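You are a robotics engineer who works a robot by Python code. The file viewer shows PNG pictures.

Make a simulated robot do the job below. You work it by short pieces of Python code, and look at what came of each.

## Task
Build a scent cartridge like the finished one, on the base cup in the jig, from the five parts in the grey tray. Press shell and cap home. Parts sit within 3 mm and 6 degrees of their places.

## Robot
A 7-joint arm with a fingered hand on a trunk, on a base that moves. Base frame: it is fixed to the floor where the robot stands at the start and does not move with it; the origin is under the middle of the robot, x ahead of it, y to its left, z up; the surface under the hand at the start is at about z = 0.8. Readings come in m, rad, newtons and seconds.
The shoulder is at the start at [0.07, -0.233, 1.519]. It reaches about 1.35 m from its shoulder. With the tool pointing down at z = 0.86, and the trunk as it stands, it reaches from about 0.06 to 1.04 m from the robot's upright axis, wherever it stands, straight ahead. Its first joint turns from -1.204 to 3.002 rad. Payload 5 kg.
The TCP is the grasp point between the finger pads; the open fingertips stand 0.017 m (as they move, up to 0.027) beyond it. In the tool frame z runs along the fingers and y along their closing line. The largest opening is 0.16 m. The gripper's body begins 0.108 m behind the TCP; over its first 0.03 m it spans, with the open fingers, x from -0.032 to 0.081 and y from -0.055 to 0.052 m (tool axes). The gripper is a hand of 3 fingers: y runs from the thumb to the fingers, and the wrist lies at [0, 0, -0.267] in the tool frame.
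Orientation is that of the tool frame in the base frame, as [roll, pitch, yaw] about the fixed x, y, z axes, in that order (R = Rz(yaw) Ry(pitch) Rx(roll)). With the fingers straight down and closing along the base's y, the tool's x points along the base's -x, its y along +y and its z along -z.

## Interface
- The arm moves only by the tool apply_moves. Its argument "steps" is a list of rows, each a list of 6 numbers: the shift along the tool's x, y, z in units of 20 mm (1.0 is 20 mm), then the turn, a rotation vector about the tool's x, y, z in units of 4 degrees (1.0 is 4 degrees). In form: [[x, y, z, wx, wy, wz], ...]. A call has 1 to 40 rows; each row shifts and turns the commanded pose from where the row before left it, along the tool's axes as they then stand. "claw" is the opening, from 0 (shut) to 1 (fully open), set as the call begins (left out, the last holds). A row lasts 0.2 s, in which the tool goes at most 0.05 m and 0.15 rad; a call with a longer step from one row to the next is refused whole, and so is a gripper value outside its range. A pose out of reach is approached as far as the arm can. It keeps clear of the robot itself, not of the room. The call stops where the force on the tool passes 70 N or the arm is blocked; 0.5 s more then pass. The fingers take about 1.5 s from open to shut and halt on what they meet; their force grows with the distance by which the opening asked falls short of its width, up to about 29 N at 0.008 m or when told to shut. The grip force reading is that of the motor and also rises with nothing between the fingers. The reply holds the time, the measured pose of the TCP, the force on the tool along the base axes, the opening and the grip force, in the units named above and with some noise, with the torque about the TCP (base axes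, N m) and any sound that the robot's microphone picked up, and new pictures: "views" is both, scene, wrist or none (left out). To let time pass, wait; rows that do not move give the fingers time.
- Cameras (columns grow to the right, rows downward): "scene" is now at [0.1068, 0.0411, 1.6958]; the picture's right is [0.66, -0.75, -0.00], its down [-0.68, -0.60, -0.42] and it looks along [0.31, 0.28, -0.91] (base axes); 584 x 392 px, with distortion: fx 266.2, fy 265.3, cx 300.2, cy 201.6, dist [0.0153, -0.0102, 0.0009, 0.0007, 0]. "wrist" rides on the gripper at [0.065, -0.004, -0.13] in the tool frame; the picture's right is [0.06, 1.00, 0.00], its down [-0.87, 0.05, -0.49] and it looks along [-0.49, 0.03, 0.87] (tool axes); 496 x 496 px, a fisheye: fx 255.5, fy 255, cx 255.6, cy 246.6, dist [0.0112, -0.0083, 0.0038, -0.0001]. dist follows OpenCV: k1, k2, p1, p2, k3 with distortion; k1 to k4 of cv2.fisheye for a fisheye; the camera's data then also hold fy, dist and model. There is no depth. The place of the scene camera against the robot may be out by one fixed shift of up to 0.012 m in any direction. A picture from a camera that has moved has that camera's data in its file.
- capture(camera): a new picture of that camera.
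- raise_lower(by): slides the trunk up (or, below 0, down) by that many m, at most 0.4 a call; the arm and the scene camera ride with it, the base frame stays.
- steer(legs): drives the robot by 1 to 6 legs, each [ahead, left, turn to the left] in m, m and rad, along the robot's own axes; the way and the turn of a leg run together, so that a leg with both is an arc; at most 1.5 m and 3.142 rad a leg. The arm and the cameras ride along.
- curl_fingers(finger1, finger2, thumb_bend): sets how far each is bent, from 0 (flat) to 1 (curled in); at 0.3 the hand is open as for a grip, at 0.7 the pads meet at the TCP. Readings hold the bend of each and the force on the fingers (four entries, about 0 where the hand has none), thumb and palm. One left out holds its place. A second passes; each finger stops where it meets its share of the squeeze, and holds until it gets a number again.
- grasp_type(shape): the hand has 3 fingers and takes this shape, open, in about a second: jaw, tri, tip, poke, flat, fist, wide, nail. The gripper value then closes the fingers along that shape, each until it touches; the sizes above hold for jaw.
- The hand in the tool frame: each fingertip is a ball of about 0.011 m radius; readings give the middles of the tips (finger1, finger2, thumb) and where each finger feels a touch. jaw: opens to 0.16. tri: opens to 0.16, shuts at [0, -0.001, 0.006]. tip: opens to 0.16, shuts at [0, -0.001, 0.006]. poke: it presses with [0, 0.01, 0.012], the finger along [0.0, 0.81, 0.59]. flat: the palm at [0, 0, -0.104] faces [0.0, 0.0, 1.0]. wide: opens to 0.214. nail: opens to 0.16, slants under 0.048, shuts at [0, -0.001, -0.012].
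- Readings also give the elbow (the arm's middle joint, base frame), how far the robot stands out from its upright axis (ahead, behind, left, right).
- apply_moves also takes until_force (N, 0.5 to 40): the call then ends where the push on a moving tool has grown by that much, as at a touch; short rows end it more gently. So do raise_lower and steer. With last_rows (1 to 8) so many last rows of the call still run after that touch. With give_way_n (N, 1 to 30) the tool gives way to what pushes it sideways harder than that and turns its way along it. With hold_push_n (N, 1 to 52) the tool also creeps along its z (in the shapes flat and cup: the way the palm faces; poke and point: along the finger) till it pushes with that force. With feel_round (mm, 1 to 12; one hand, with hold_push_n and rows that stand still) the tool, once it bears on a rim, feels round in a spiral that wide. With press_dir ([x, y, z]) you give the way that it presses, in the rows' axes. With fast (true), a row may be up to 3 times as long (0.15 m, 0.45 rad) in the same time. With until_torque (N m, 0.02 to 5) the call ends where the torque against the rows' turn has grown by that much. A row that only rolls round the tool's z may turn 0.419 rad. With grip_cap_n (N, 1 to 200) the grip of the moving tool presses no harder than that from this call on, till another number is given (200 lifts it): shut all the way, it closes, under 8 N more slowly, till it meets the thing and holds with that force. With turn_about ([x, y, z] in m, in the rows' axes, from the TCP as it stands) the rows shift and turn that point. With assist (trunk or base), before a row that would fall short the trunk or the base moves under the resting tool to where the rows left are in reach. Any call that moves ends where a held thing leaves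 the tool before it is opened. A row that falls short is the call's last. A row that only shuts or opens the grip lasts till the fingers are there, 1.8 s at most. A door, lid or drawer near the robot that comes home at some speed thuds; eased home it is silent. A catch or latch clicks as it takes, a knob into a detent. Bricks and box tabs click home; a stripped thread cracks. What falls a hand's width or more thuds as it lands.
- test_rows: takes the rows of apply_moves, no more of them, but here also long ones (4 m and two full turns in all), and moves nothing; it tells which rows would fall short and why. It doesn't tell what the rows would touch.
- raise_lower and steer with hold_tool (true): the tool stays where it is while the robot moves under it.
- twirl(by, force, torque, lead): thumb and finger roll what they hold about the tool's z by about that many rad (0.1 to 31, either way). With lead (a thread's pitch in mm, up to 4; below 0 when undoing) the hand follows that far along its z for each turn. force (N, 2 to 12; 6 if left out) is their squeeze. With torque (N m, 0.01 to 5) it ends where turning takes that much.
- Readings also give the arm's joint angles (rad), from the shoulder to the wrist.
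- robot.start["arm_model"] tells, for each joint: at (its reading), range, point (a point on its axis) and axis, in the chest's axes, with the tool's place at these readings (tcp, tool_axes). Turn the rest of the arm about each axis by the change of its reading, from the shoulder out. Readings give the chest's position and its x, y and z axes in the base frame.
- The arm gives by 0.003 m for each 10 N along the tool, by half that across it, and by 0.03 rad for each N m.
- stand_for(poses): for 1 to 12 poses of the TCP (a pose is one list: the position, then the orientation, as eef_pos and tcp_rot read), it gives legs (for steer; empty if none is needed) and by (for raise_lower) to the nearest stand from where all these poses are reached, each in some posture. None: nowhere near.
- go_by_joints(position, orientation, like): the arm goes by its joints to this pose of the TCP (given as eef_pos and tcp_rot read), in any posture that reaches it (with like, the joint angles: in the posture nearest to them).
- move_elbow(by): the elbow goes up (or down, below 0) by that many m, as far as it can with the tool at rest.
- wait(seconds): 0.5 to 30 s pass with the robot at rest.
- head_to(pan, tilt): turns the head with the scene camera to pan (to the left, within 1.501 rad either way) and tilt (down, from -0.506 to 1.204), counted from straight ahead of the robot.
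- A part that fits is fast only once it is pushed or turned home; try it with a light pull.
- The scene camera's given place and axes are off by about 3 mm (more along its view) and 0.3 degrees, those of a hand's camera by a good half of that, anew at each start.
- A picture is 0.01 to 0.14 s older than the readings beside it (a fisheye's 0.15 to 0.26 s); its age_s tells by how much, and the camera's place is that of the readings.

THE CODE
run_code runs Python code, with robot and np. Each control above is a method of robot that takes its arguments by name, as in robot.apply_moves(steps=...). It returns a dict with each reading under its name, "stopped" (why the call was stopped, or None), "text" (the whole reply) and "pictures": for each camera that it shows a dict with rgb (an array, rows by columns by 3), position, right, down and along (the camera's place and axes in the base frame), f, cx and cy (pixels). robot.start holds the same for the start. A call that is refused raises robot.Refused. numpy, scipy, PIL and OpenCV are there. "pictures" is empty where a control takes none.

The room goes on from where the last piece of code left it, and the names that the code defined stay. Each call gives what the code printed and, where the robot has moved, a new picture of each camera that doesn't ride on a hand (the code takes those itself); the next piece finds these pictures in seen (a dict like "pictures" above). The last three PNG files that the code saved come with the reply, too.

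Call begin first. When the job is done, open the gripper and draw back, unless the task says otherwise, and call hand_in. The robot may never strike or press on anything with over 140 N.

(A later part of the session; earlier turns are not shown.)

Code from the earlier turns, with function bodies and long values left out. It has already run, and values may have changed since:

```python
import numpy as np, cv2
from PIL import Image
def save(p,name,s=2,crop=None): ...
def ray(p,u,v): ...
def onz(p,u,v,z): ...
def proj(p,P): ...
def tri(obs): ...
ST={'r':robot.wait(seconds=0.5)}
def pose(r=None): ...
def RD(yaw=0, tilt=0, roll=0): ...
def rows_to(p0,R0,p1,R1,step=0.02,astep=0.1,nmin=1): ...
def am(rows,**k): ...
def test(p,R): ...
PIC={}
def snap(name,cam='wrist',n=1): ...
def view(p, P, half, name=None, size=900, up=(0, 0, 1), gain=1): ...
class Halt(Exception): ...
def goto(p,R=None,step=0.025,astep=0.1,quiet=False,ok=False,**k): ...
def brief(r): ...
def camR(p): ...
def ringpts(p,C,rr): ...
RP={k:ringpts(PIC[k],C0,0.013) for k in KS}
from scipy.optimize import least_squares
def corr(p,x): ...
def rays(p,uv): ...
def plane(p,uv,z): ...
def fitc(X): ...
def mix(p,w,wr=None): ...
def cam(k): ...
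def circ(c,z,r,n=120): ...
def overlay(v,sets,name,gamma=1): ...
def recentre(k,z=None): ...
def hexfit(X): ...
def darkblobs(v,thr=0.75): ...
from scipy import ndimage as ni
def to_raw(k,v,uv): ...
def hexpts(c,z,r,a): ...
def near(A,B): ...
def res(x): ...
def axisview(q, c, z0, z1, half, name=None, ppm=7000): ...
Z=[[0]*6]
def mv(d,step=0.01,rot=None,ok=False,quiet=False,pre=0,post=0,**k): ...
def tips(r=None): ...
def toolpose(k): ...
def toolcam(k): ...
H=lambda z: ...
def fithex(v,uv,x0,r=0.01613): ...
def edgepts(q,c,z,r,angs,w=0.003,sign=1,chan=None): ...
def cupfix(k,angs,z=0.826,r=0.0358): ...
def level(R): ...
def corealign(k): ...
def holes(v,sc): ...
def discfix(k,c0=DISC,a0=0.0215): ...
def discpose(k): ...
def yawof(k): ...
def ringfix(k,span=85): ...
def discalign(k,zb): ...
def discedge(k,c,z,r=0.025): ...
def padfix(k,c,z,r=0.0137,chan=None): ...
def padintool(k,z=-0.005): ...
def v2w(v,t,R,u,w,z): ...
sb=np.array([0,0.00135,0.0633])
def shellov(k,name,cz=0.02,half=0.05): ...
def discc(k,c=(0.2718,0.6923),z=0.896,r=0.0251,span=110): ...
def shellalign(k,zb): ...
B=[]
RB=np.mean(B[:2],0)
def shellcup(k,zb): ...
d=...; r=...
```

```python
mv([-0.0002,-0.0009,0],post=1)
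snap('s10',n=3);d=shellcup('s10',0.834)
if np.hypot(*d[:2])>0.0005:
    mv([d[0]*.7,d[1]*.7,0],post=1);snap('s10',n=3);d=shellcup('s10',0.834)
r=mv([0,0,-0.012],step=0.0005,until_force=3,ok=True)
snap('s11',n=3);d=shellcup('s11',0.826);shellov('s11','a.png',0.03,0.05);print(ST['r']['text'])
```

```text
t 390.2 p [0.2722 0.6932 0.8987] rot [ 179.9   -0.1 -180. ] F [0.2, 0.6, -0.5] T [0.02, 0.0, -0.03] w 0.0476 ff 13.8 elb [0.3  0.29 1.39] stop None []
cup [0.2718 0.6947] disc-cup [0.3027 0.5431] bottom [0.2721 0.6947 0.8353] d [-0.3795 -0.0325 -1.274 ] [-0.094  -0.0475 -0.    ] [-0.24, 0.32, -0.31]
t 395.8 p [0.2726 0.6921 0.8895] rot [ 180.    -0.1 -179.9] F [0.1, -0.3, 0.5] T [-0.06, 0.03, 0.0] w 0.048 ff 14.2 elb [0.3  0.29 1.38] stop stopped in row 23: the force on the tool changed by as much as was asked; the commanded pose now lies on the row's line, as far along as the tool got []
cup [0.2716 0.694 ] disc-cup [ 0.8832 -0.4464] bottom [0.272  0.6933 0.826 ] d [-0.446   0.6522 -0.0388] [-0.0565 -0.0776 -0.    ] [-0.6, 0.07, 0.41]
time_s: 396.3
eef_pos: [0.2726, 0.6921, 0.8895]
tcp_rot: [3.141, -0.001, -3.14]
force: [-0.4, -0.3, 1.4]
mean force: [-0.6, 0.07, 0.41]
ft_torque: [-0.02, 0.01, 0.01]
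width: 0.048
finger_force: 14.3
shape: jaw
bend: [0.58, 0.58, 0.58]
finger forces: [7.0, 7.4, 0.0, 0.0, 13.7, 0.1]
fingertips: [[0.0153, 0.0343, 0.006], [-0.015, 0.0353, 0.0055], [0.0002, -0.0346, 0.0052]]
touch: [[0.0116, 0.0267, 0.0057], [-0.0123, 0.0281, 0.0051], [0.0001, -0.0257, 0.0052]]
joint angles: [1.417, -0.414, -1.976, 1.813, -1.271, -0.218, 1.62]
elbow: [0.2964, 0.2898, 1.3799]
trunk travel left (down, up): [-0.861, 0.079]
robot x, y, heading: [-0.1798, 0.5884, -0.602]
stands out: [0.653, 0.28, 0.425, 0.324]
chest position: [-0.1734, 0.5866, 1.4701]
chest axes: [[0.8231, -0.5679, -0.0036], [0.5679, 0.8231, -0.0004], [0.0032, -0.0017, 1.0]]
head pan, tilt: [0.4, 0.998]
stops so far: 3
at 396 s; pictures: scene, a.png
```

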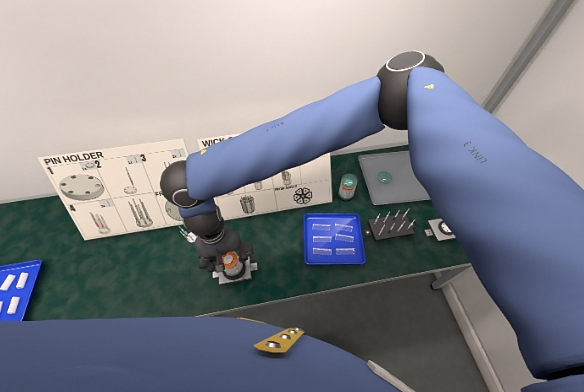

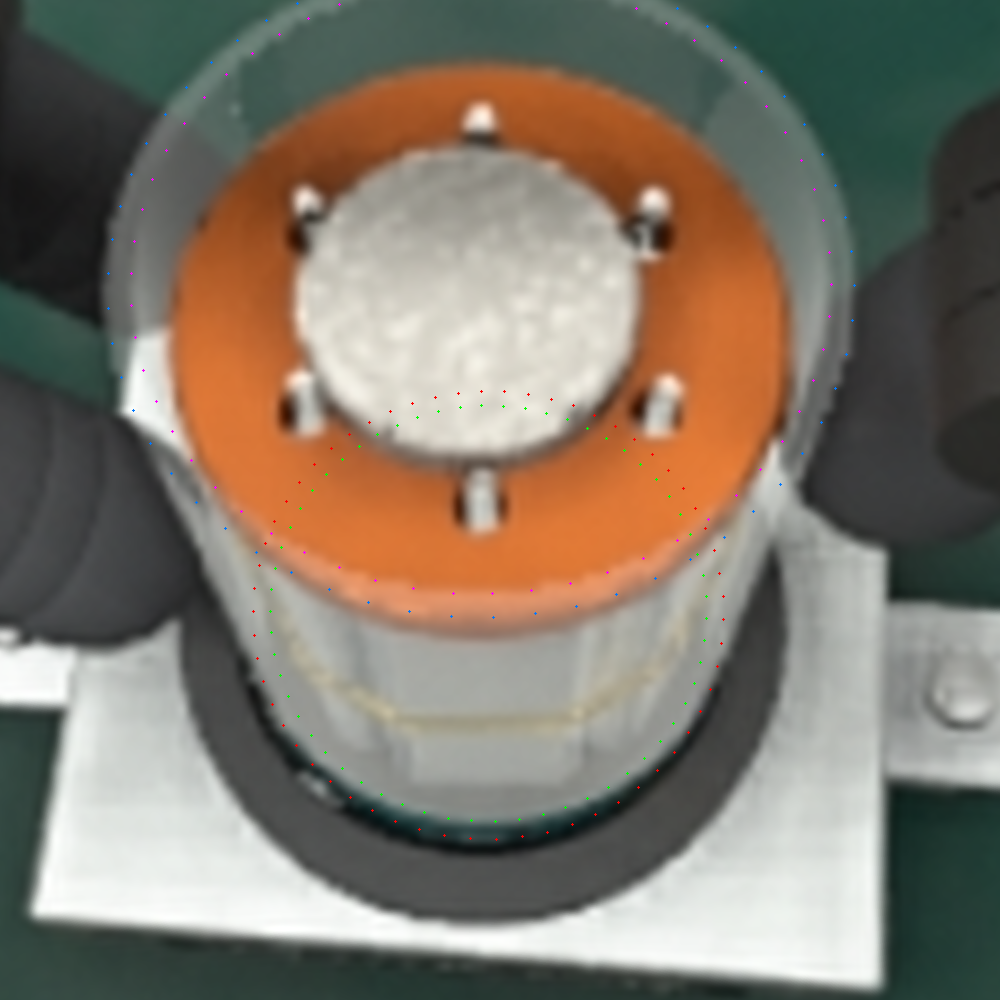

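```python
r=am(Z*3,claw=0.0,grip_cap_n=28);brief(r)
def discz(k):
    q=toolcam(k);v=view(q,(0,0,-0.006),0.04,size=800,up=(0,0,-1));im=v['rgb'].astype(float);g=ni.gaussian_filter(im[...,0]-im[...,1],2)[:,380:420].mean(1);return np.argmax(np.gradient(g)[:400])
snap('s12',n=2);print(discz('s11'),discz('s12'))
for F in (8,15,22):
    r=am(Z*10,hold_push_n=F);brief(r);print([l for l in r['text'].split('\n') if ':' not in l or 'sound' in l]);tips()
    snap('s13',n=2);print('F',ST['r']['mean force'],'disc edge',discz('s13'),toolpose('s13')[0])
    if r['stopped']:break
shellov('s13','a.png',0.03,0.05);
```

```text
t 397.0 p [0.2727 0.6921 0.8894] rot [ 179.9   -0.1 -179.9] F [-0.2, 0.8, 0.0] T [0.0, -0.02, 0.01] w 0.0473 ff 28.4 elb [0.3  0.29 1.38] stop None []
186 187
t 399.7 p [0.2709 0.6915 0.8879] rot [ 179.8   -0.1 -179.9] F [-0.5, 0.5, 8.2] T [0.04, 0.01, -0.03] w 0.0475 ff 28.0 elb [0.3  0.29 1.38] stop None ['heard: snap']
[]
tips [[15.3, 34.3, 6.0], [-15.0, 35.3, 5.5], [-0.2, -35.5, 3.7]] ff [14.5, 14.3, 0.0, 0.0, 27.9, 0.0] w 0.0475
F [-0.38, -0.05, 7.74] disc edge 182 [0.2712 0.6915 0.888 ]
t 402.4 p [0.2709 0.6917 0.8874] rot [ 179.8    0.1 -179.9] F [0.6, -0.9, 14.5] T [0.0, 0.06, -0.01] w 0.0476 ff 27.9 elb [0.3  0.29 1.38] stop None []
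[]
tips [[15.3, 34.3, 6.0], [-15.0, 35.3, 5.5], [-0.2, -35.5, 3.7]] ff [15.5, 14.7, 0.1, 0.0, 29.4, 0.0] w 0.0476
F [-0.32, -0.78, 13.86] disc edge 181 [0.2712 0.692  0.8875]
t 405.1 p [0.2711 0.6923 0.8873] rot [ 179.8    0.1 -179.9] F [-0.9, -0.7, 21.5] T [0.01, 0.05, 0.0] w 0.0481 ff 28.1 elb [0.3  0.29 1.38] stop None []
[]
tips [[15.3, 34.3, 6.0], [-15.0, 35.3, 5.5], [-0.2, -35.5, 3.7]] ff [16.1, 15.2, 0.0, 0.0, 30.8, 0.1] w 0.0481
F [0.27, -0.5, 21.28] disc edge 179 [0.2713 0.6925 0.8872]
at 406 s; pictures: scene, a.png
```

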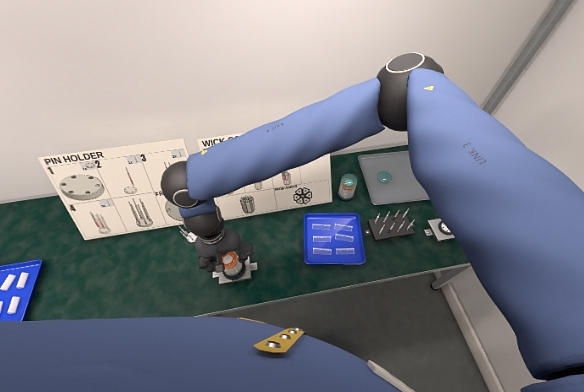

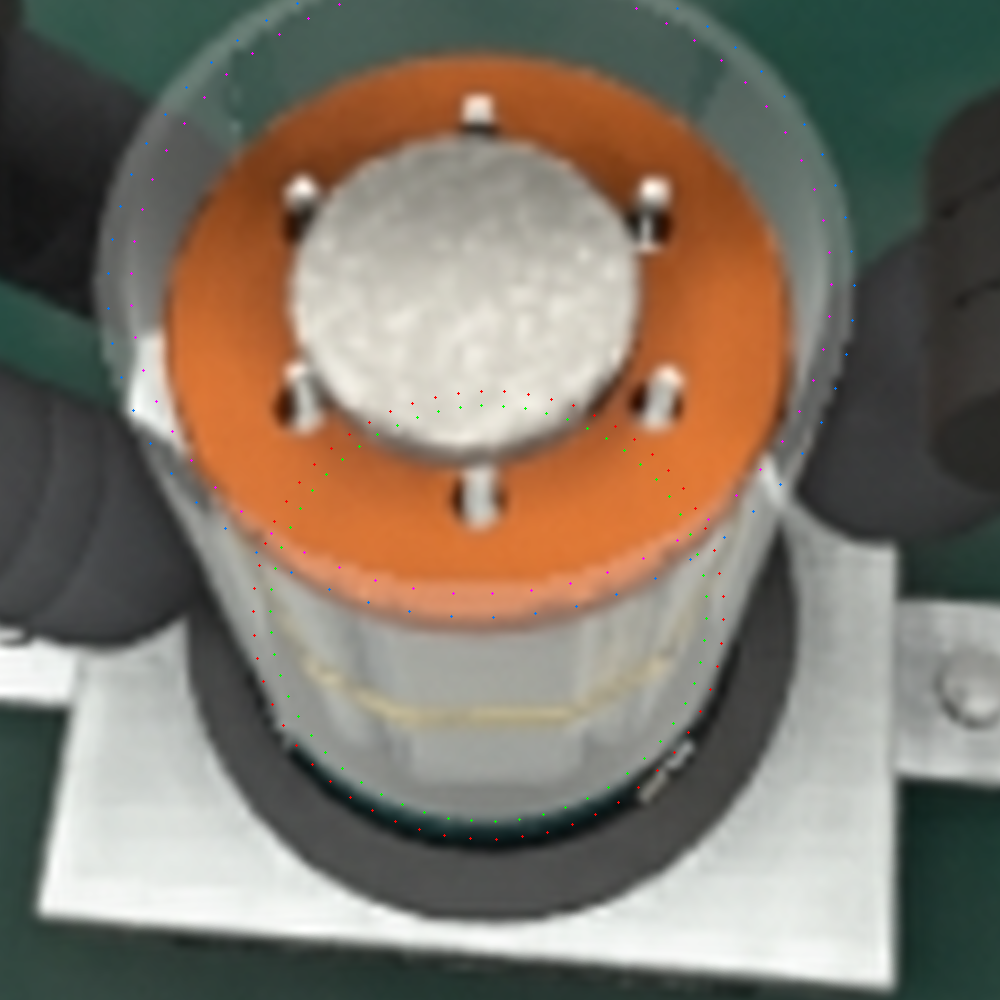

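```python
r=am(Z*8,hold_push_n=1.5);brief(r)
r=am(Z*5,claw=0.5);brief(r)
mv([0,0,0.06],step=0.008)
am(Z*2,claw=1.0)
goto((0.272,0.693,0.94),RD(0));snap('u0',n=3)
goto((0.29,0.72,0.95),RD(55,55));snap('u1',n=3)
CC=np.array([0.2717,0.6938])
v=view(cam('u1'),np.r_[CC,0.865],0.06,size=1000);overlay(v,[circ(CC,0.825,0.028,60),circ(CC,0.834,0.028,60),circ(CC,0.896,0.025,60),circ(CC,0.906,0.028,60)],'a.png')
c0=np.array([0.529,0.0835]);ims=[]
for k in ('f2','s1','g2','e2'):
    v=view(cam(k),np.r_[c0,0.82],0.04,size=700);ims.append(overlay(v,[circ(c0,0.805,0.0253,40),circ(c0,0.815,0.028,40),circ(c0,0.827,0.0075,20),circ(c0,0.837,0.0075,20)],None))
Image.fromarray(np.vstack([np.hstack(ims[:2]),np.hstack(ims[2:])])).save('b.png')
```

```text
t 407.4 p [0.2719 0.6922 0.8892] rot [ 179.9   -0.1 -179.9] F [-0.2, -0.1, 1.9] T [0.03, -0.01, -0.01] w 0.0474 ff 28.5 elb [0.3  0.29 1.38] stop None []
t 409.6 p [0.2723 0.693  0.8893] rot [ 179.9   -0.1 -179.9] F [-0.1, 0.1, -0.4] T [0.0, 0.0, -0.01] w 0.0788 ff 0.1 elb [0.3  0.29 1.38] stop None []
t 411.8 p [0.2715 0.6906 0.9485] rot [ 179.9   -0.1 -179.9] F [0.2, 0.0, 0.0] T [0.03, 0.03, 0.01] w 0.0789 ff 0.1 elb [0.3  0.29 1.43] stop None []
t 413.9 p [0.2724 0.6953 0.9387] rot [ 180.    -0.1 -179.9] F [0.5, 0.0, -0.4] T [0.01, 0.03, 0.01] w 0.1601 ff 0.1 elb [0.3  0.29 1.41] stop None []
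t 418.1 p [0.2908 0.7182 0.9515] rot [ 179.7   54.9 -125.4] F [0.2, -0.6, -1.0] T [0.0, -0.03, -0.02] w 0.1601 ff 0.1 elb [0.18 0.05 1.28] stop None []
at 419 s; pictures: scene, a.png, b.png
```

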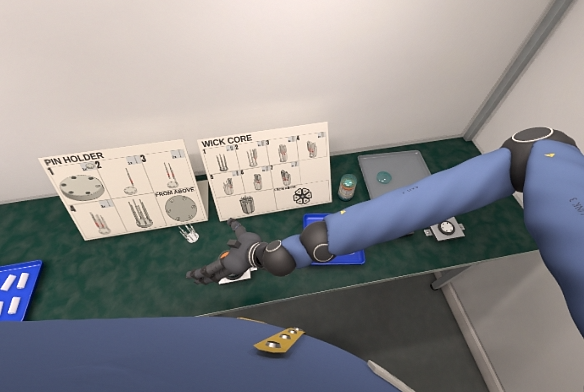

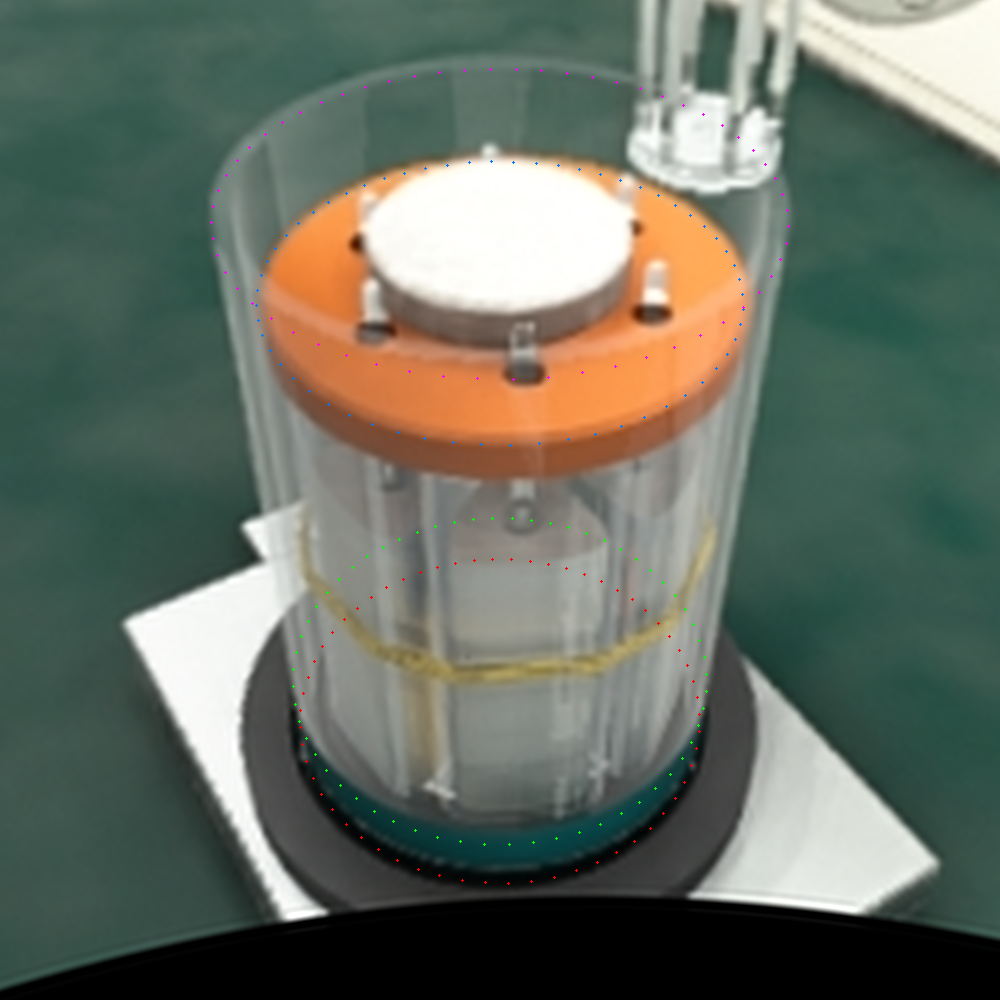

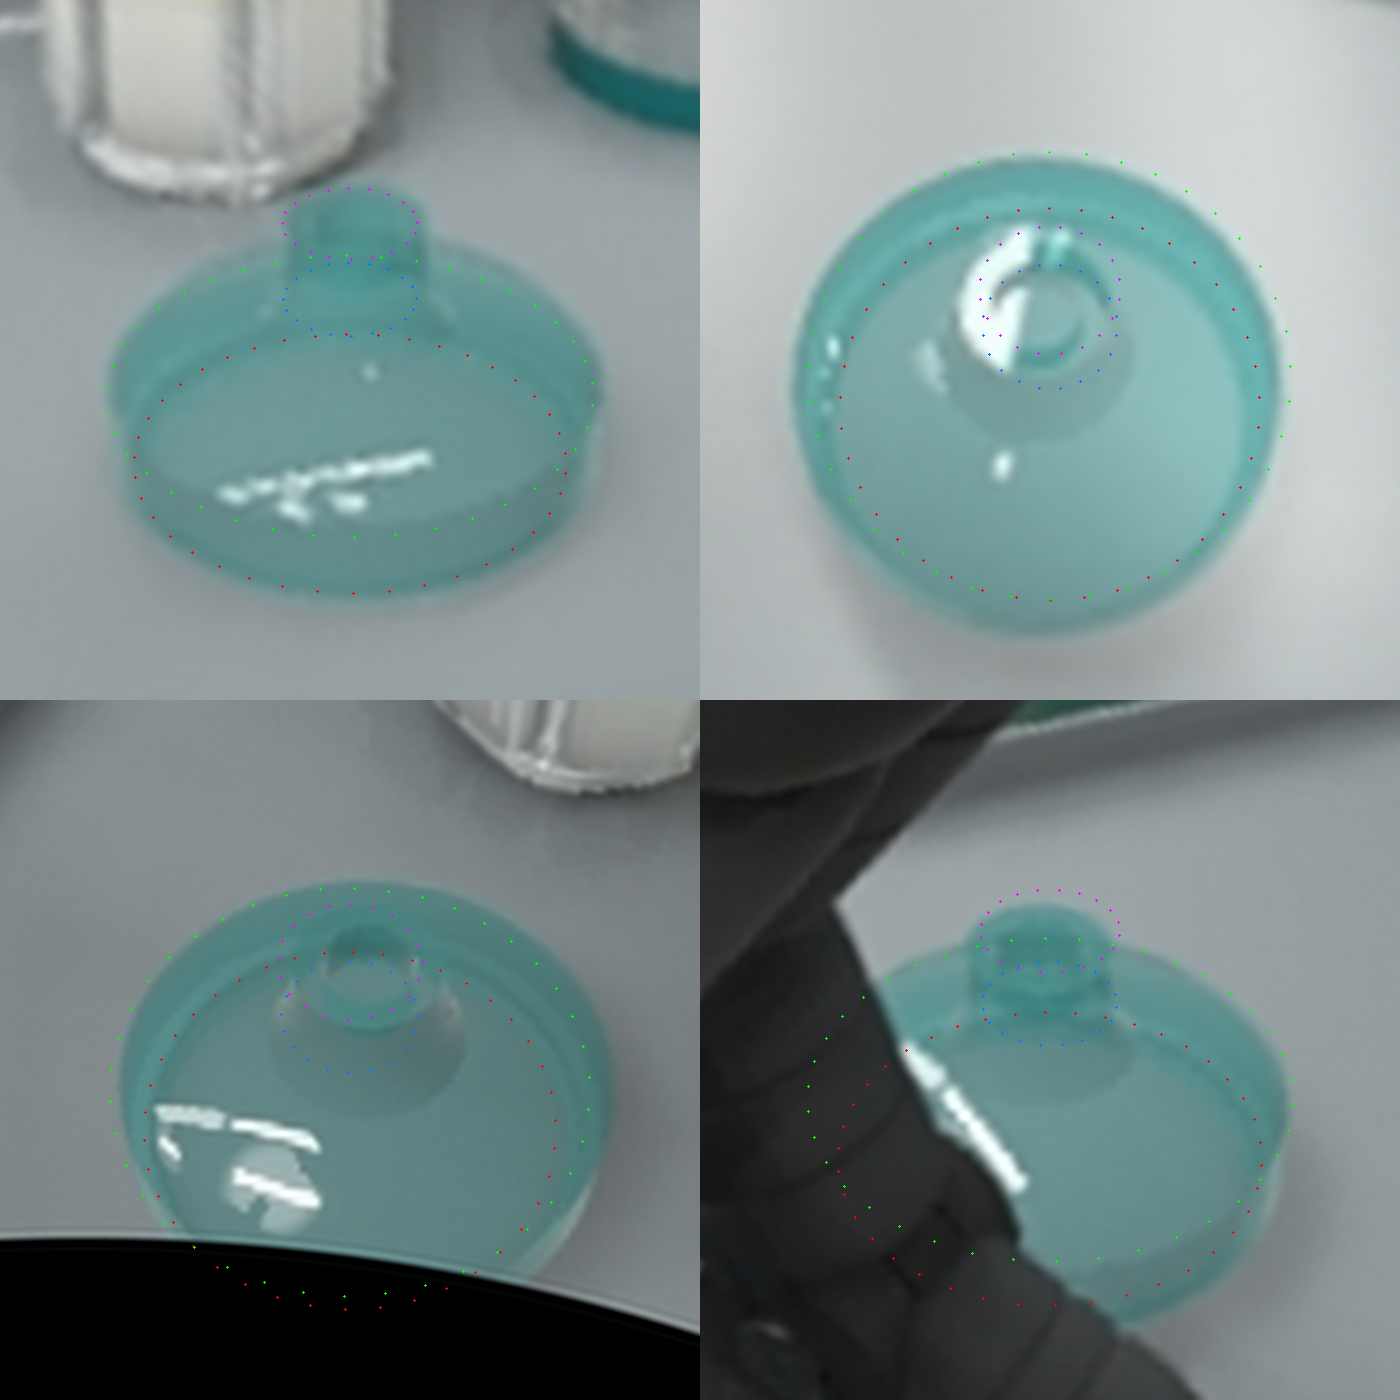

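```python
goto((0.28,0.69,1.0),RD(20,10))
goto((0.31,0.35,1.0),RD(0,0))
goto((0.42,0.08,0.99),RD(0,0))
print(test((0.54,0.08,0.90),RD(0,65)))
goto((0.50,0.07,0.95),RD(0,50))
r=goto((0.53,0.075,0.905),RD(0,62),until_force=4)
snap('v1',n=4);save(PIC['v1'],'b.png')
c0=np.array([0.5275,0.0825])
v=view(cam('v1'),np.r_[c0,0.82],0.04,size=1000);overlay(v,[circ(c0,0.805,0.0255,40),circ(c0,0.815,0.028,40),circ(c0,0.827,0.0075,20),circ(c0,0.837,0.0075,20)],'a.png')
view(cam('v1'),np.r_[0.4805,0.2535,0.885],0.05,'c.png');
```

```text
t 421.8 p [0.2802 0.6904 0.999 ] rot [-179.8   10.1 -159.9] F [-0.4, 0.5, 0.6] T [0.0, 0.02, -0.03] w 0.1601 ff 0.0 elb [0.3  0.27 1.48] stop None []
t 425.7 p [0.3113 0.3499 1.002 ] rot [ 179.8   -0.3 -179.9] F [-1.0, -0.4, 0.1] T [0.01, -0.05, 0.02] w 0.1601 ff 0.1 elb [ 0.17 -0.01  1.53] stop None []
t 428.7 p [0.4201 0.0803 0.9892] rot [-179.7   -0.1 -179.9] F [0.3, -1.1, 0.1] T [0.01, -0.03, -0.02] w 0.1601 ff 0.1 elb [ 0.08 -0.09  1.55] stop None []
every row is in reach
fingertips at the last pose, as now bent (base frame): [[0.539, 0.171, 0.885], [0.551, 0.171, 0.913], [0.543, -0.012, 0.9]]
t 431.1 p [0.4978 0.07   0.951 ] rot [-179.9   49.8  179.9] F [-0.1, 0.9, -0.5] T [0.0, -0.04, 0.02] w 0.1601 ff 0.1 elb [-0.06 -0.17  1.42] stop None []
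t 433.8 p [0.5329 0.0748 0.9051] rot [-179.7   62.2 -179.8] F [0.4, -0.4, 0.1] T [0.01, 0.0, -0.02] w 0.1601 ff 0.0 elb [-0.05 -0.14  1.35] stop None []
at 434 s; pictures: scene, b.png, a.png, c.png
```

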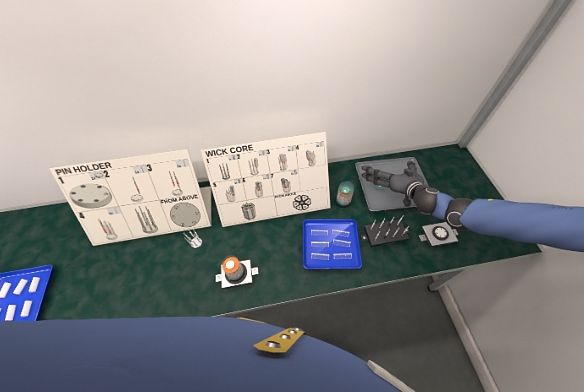

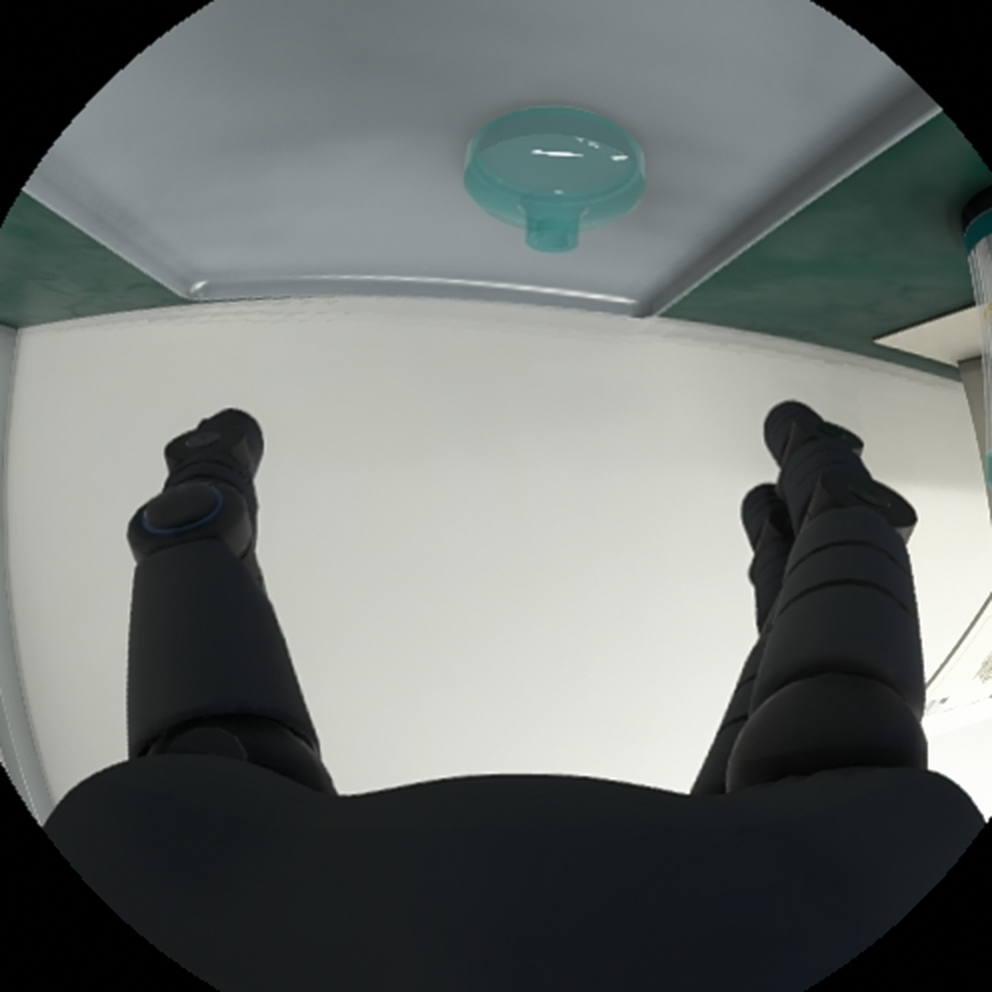

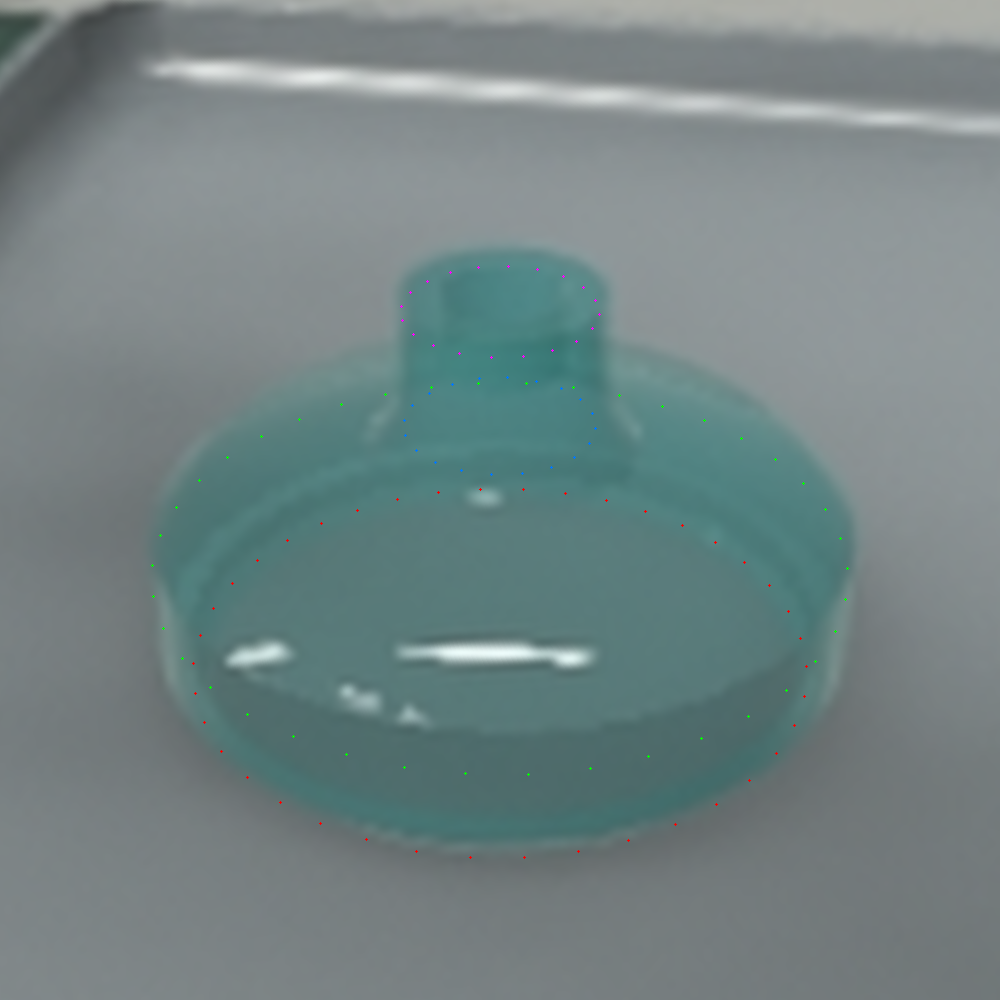

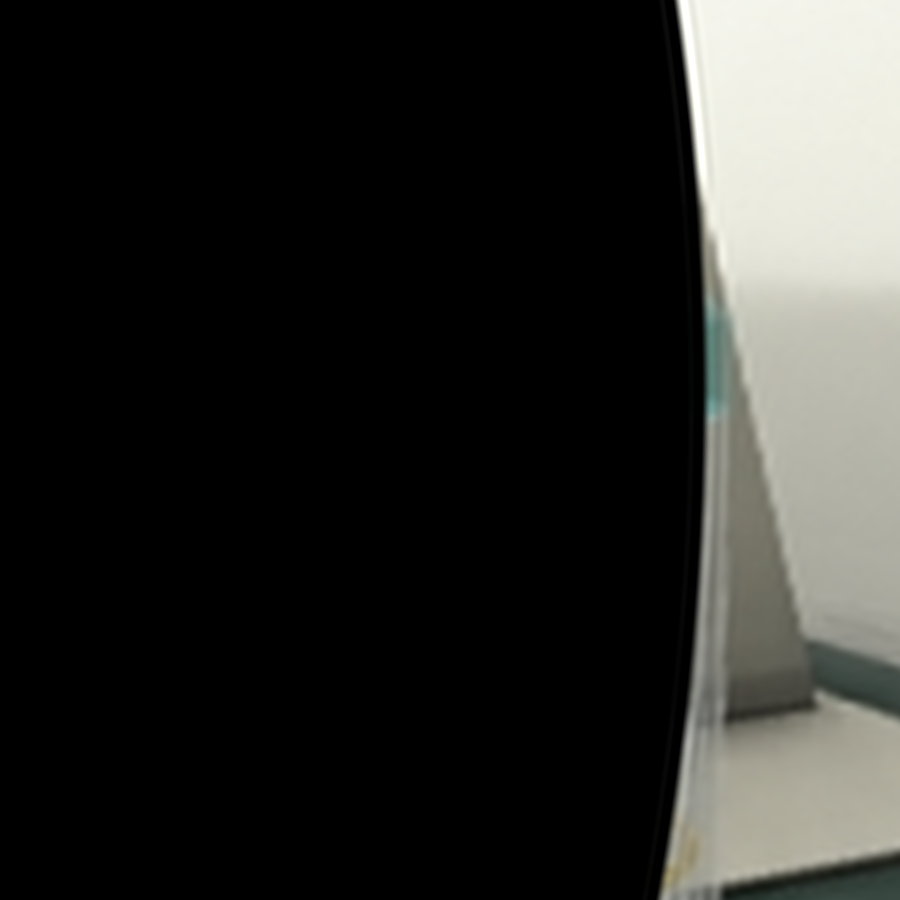

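```python
goto((0.52,0.08,0.95),RD(0,40))
am(Z*3,claw=0.48)
goto((0.528,0.0815,0.92),RD(0,0))
goto((0.528,0.0815,0.85),RD(0,0),step=0.01)
snap('v2',n=4)
def capfix(q,c,z,r=0.028,angs=None,w=0.004):
    c=np.array(c[:2])
    for i in range(2):
        E=edgepts(q,c,z,r,angs,w=w if i==0 else 0.002,sign=-1,chan=lambda im:im[...,1]-im[...,0]);E=E[E[:,3]>0.2]
        s=least_squares(lambda c:np.hypot(E[:,0]-c[0],E[:,1]-c[1])-r,c,loss='soft_l1',f_scale=2e-4,x_scale=1e-3);c=s.x
    return c,fitc(E),E
for k in ('v2','s1','s2','g3','c2','c1'):
    q=cam(k);a=np.degrees(np.arctan2(*(c0-q['position'][:2])[::-1]));c,f,E=capfix(q,c0,0.817,angs=a+np.arange(-90,91,4));print(k,c,f,len(E))
q=cam('v2');c,f,E=capfix(q,c0,0.817,angs=np.arange(-90,91,4))
v=view(q,np.r_[c,0.82],0.05,size=1000);overlay(v,[circ(c,0.805,0.0255,40),circ(c,0.817,0.028,60),circ(c,0.809,0.028,60),circ(c,0.838,0.008,20)],'a.png');
```

```text
t 435.7 p [0.5182 0.0806 0.9501] rot [ 179.7   40.5 -179.9] F [0.2, -0.7, -0.7] T [0.0, 0.01, -0.03] w 0.1601 ff 0.0 elb [-0.01 -0.15  1.45] stop None []
t 440.2 p [0.5276 0.0825 0.9203] rot [179.5  -0.2 180. ] F [0.5, -0.2, -0.3] T [0.0, 0.01, -0.02] w 0.0761 ff 0.0 elb [ 0.16 -0.02  1.48] stop None []
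t 442.2 p [0.5291 0.0798 0.8503] rot [-179.9    0.2 -180. ] F [0.7, -0.5, -0.8] T [-0.01, 0.01, 0.0] w 0.0761 ff 0.1 elb [ 0.17 -0.01  1.43] stop None []
v2 [0.5276 0.0817] [0.5273 0.0816 0.0283] 46
s1 [0.5278 0.0813] [0.5278 0.0814 0.0279] 46
s2 [0.5276 0.0817] [0.5276 0.0817 0.028 ] 46
g3 [0.5278 0.0824] [0.5278 0.0824 0.028 ] 46
c2 [0.5284 0.0829] [0.5285 0.0828 0.0281] 46
c1 [0.5271 0.0827] [0.5272 0.0826 0.0281] 46
at 443 s; pictures: scene, a.png
```

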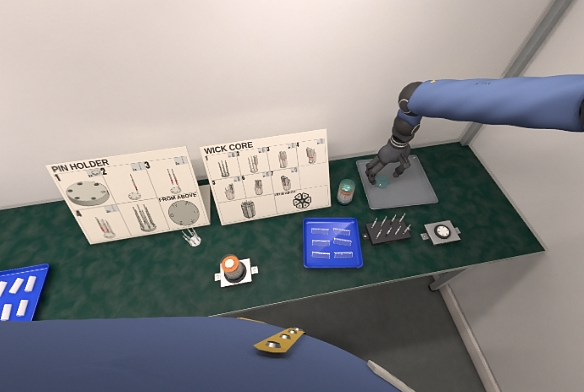

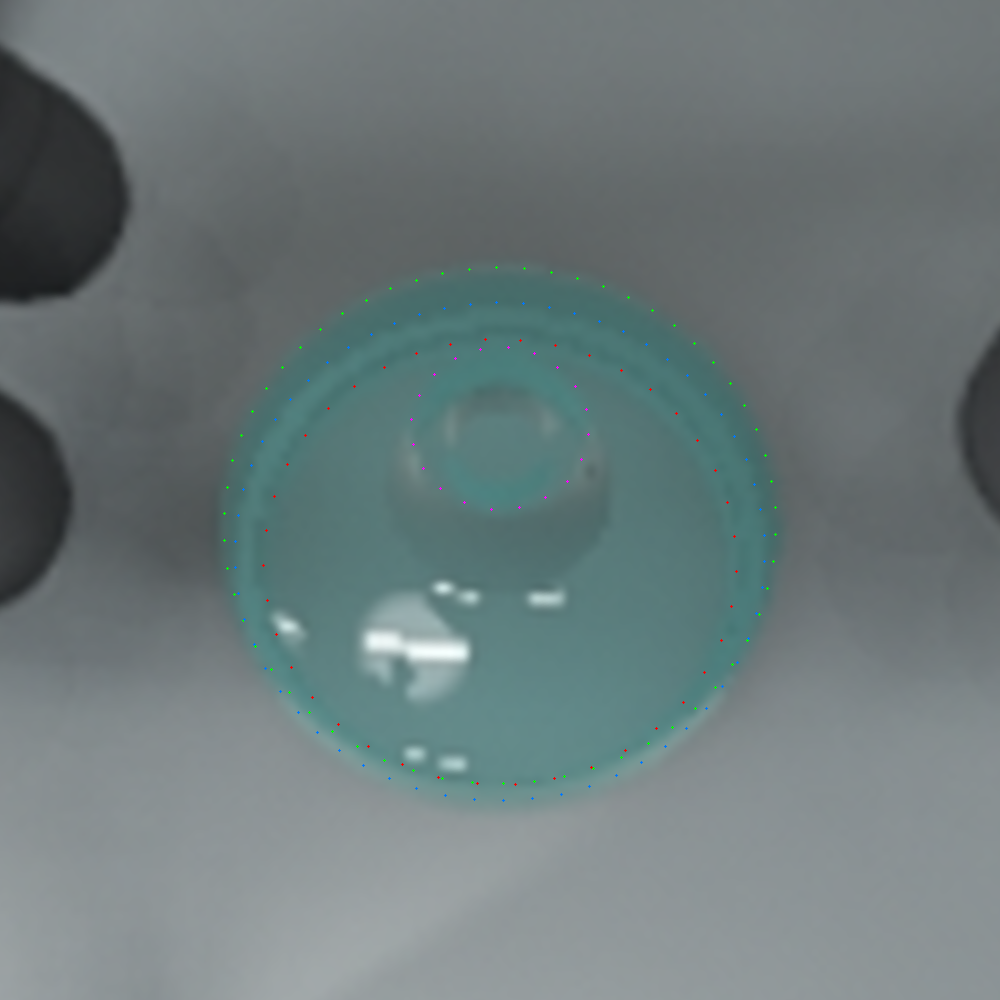

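```python
t,R=toolpose('v2');d=np.r_[c-[0.0003,0],0.828]-(t+R@[0,0.0011,0]);print(d)
mv(d,step=0.004,until_force=3)
r=mv([0,0,-0.010],step=0.0007,until_force=2,ok=True);tips();print(r.get('touch'))
mv([0,0,0.0003])
snap('v3',n=3);t3,R3=toolpose('v3');print(t3)
r=am(Z*7,claw=0.0,grip_cap_n=9);brief(r);tips();print(r.get('touch'))
snap('v4',n=3)
r=mv([0,0,0.02],step=0.004);tips();print(r.get('touch'))
snap('v5',n=4)
zc=t3[2]-0.817;ims=[]
for k in ('v3','v4','v5'):
    q=toolcam(k);cc,f,E=capfix(q,[0,0.001],zc,angs=np.r_[np.arange(135,250,4),np.arange(80,100,4)]);print(k,cc,f)
    v=view(q,(0,0,0.003),0.045,size=600,up=(0,0,-1));ims.append(overlay(v,[circ(cc,zc,0.028,60),circ(cc,zc+0.010,0.028,60),circ(cc,zc-0.021,0.008,20)],None,0.8))
Image.fromarray(np.hstack(ims)).save('a.png')
```

```text
[-0.0016  0.0005 -0.0224]
t 444.3 p [0.5281 0.0807 0.8274] rot [-179.9    0.2 -180. ] F [0.0, -0.3, 0.3] T [0.02, 0.02, 0.02] w 0.0761 ff 0.0 elb [ 0.17 -0.    1.42] stop None []
t 447.1 p [0.5285 0.0815 0.8224] rot [-179.9    0.2 -180. ] F [-0.5, 0.4, 0.0] T [0.02, 0.01, 0.01] w 0.0766 ff 0.1 elb [ 0.17 -0.    1.42] stop stopped in row 11: the force on the tool changed by as much as was asked; the commanded pose now lies on the row's line, as far along as the tool got []
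tips [[15.1, 49.0, 6.3], [-15.0, 47.3, 6.1], [0.3, -49.6, 4.7]] ff [0.1, 0.0, 0.0, 0.0, 0.0, 0.0] w 0.0766
None
t 447.3 p [0.5285 0.0816 0.8226] rot [-179.9    0.2 -180. ] F [0.6, 0.0, -0.5] T [0.01, 0.0, -0.01] w 0.0766 ff 0.0 elb [ 0.17 -0.    1.42] stop None []
[0.5285 0.0813 0.8229]
t 450.6 p [0.5286 0.0815 0.8225] rot [-179.9    0.2 -180. ] F [0.8, -0.7, -0.3] T [-0.04, 0.01, -0.01] w 0.0483 ff 9.1 elb [ 0.17 -0.    1.42] stop None []
tips [[15.5, 34.7, 5.4], [-14.8, 34.3, 6.4], [0.1, -34.3, 4.8]] ff [4.7, 3.7, 0.0, 0.0, 8.7, 0.0] w 0.0483
[[0.0121, 0.0271, 0.0063], [-0.0115, 0.0273, 0.0057], [0.0002, -0.0267, 0.0054]]
t 452.7 p [0.5283 0.0807 0.843 ] rot [-179.9    0.3 -180. ] F [0.3, 0.1, -0.1] T [0.03, 0.01, 0.02] w 0.0483 ff 8.7 elb [ 0.17 -0.01  1.43] stop None []
tips [[15.5, 34.7, 5.4], [-14.8, 34.3, 6.4], [0.1, -34.3, 4.8]] ff [4.7, 3.8, 0.0, 0.0, 8.7, 0.0] w 0.0483
[[0.0126, 0.0273, 0.0056], [-0.0121, 0.0268, 0.0057], [-0.0004, -0.0257, 0.0051]]
v3 [0.0009 0.0011] [0.001  0.001  0.0281]
v4 [0.0007 0.0015] [0.0012 0.0015 0.0284]
v5 [0.0007 0.0015] [0.0012 0.0014 0.0284]
at 453 s; pictures: scene, a.png
```

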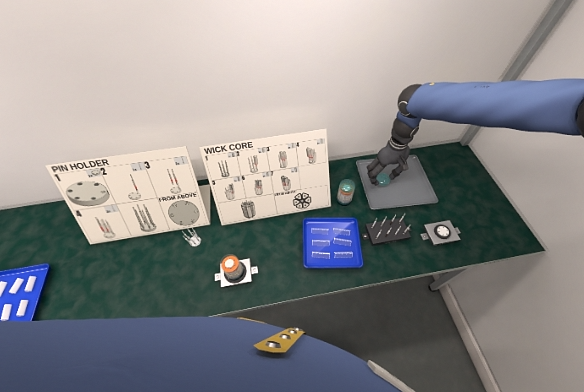

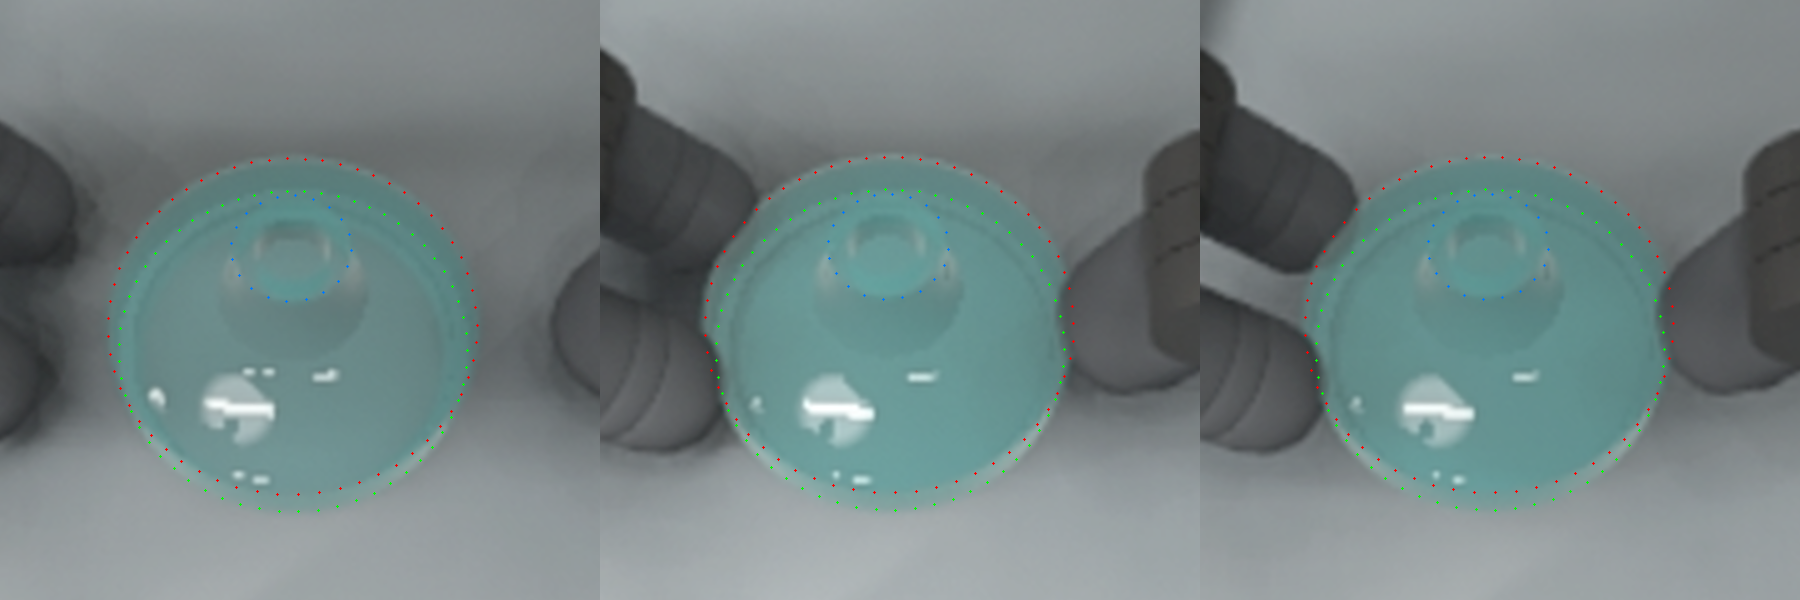

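```python
mv([-0.02,0,0.15],step=0.012)
goto((0.34,0.08,0.99),RD(0),step=0.02)
goto((0.29,0.45,0.99),RD(0),step=0.02)
r=goto((0.2718,0.6925,0.975),RD(0),step=0.02);tips()
r=goto((0.2718,0.6925,0.945),RD(0),step=0.006,until_force=2)
snap('w1',n=4)
q=cam('u0');E=edgepts(q,CC,0.9075,0.0278,np.arange(-100,101,4),w=0.0025,sign=-1);E=E[E[:,3]>0.2];fs=fitc(E);cu=ringfix('u0',70)[0];print('shell top',fs,'ring',cu,'disc',discc('u0')[0],RB)
v=view(q,np.r_[CC,0.89],0.045,size=800);a=overlay(v,[circ(fs,0.9075,0.0278,60),circ(fs,0.9075,0.026,60),circ(cu+RB,0.9075,0.0278,60)],None)
q=toolcam('w1');cc,f,E=capfix(q,[0,0.001],zc,angs=np.r_[np.arange(135,250,4),np.arange(80,100,4)]);print(cc,f)
v=view(q,(0,0,0.02),0.05,size=800,up=(0,0,-1));b=overlay(v,[circ([0.0005,0.0015],zc,0.028,60),circ([0.0005,0.0015],zc+0.010,0.028,60),circ([0.0005,0.0015],zc-0.021,0.008,20)],None,0.8)
Image.fromarray(np.hstack([a,b])).save('a.png')
```

```text
t 456.2 p [0.5067 0.0816 0.9904] rot [-179.8    0.3 -180. ] F [0.8, 0.6, -0.3] T [-0.03, 0.02, 0.01] w 0.0483 ff 8.4 elb [ 0.14 -0.05  1.53] stop None []
t 458.5 p [0.3421 0.0773 0.9918] rot [-179.9    0.2 -180. ] F [0.7, -0.7, 0.4] T [0.01, 0.0, -0.03] w 0.0483 ff 9.4 elb [ 0.03 -0.13  1.54] stop None []
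t 462.7 p [0.289  0.45   0.9899] rot [-179.8   -0.2 -180. ] F [-0.1, 0.0, -0.6] T [-0.01, 0.01, -0.02] w 0.0472 ff 9.1 elb [0.22 0.06 1.49] stop None []
t 466.2 p [0.2715 0.6954 0.9774] rot [179.7   0.2 180. ] F [0.3, -0.3, 0.5] T [-0.01, 0.0, -0.01] w 0.0475 ff 8.7 elb [0.31 0.29 1.46] stop None []
tips [[15.5, 34.7, 5.4], [-15.5, 34.4, 5.0], [0.6, -35.8, 5.1]] ff [3.8, 4.4, 0.0, 0.0, 7.7, 0.0] w 0.0475
t 468.0 p [0.2725 0.6926 0.9423] rot [-179.9   -0.2 -180. ] F [0.0, 0.5, -0.5] T [0.0, 0.03, 0.02] w 0.0475 ff 9.3 elb [0.3  0.29 1.43] stop None []
shell top [0.2714 0.6947 0.0283] ring [0.271  0.6943] disc [0.2729 0.6947] [0.0008 0.0001]
[0.0016 0.001 ] [0.     0.0013 0.0266]
at 469 s; pictures: scene, a.png
```

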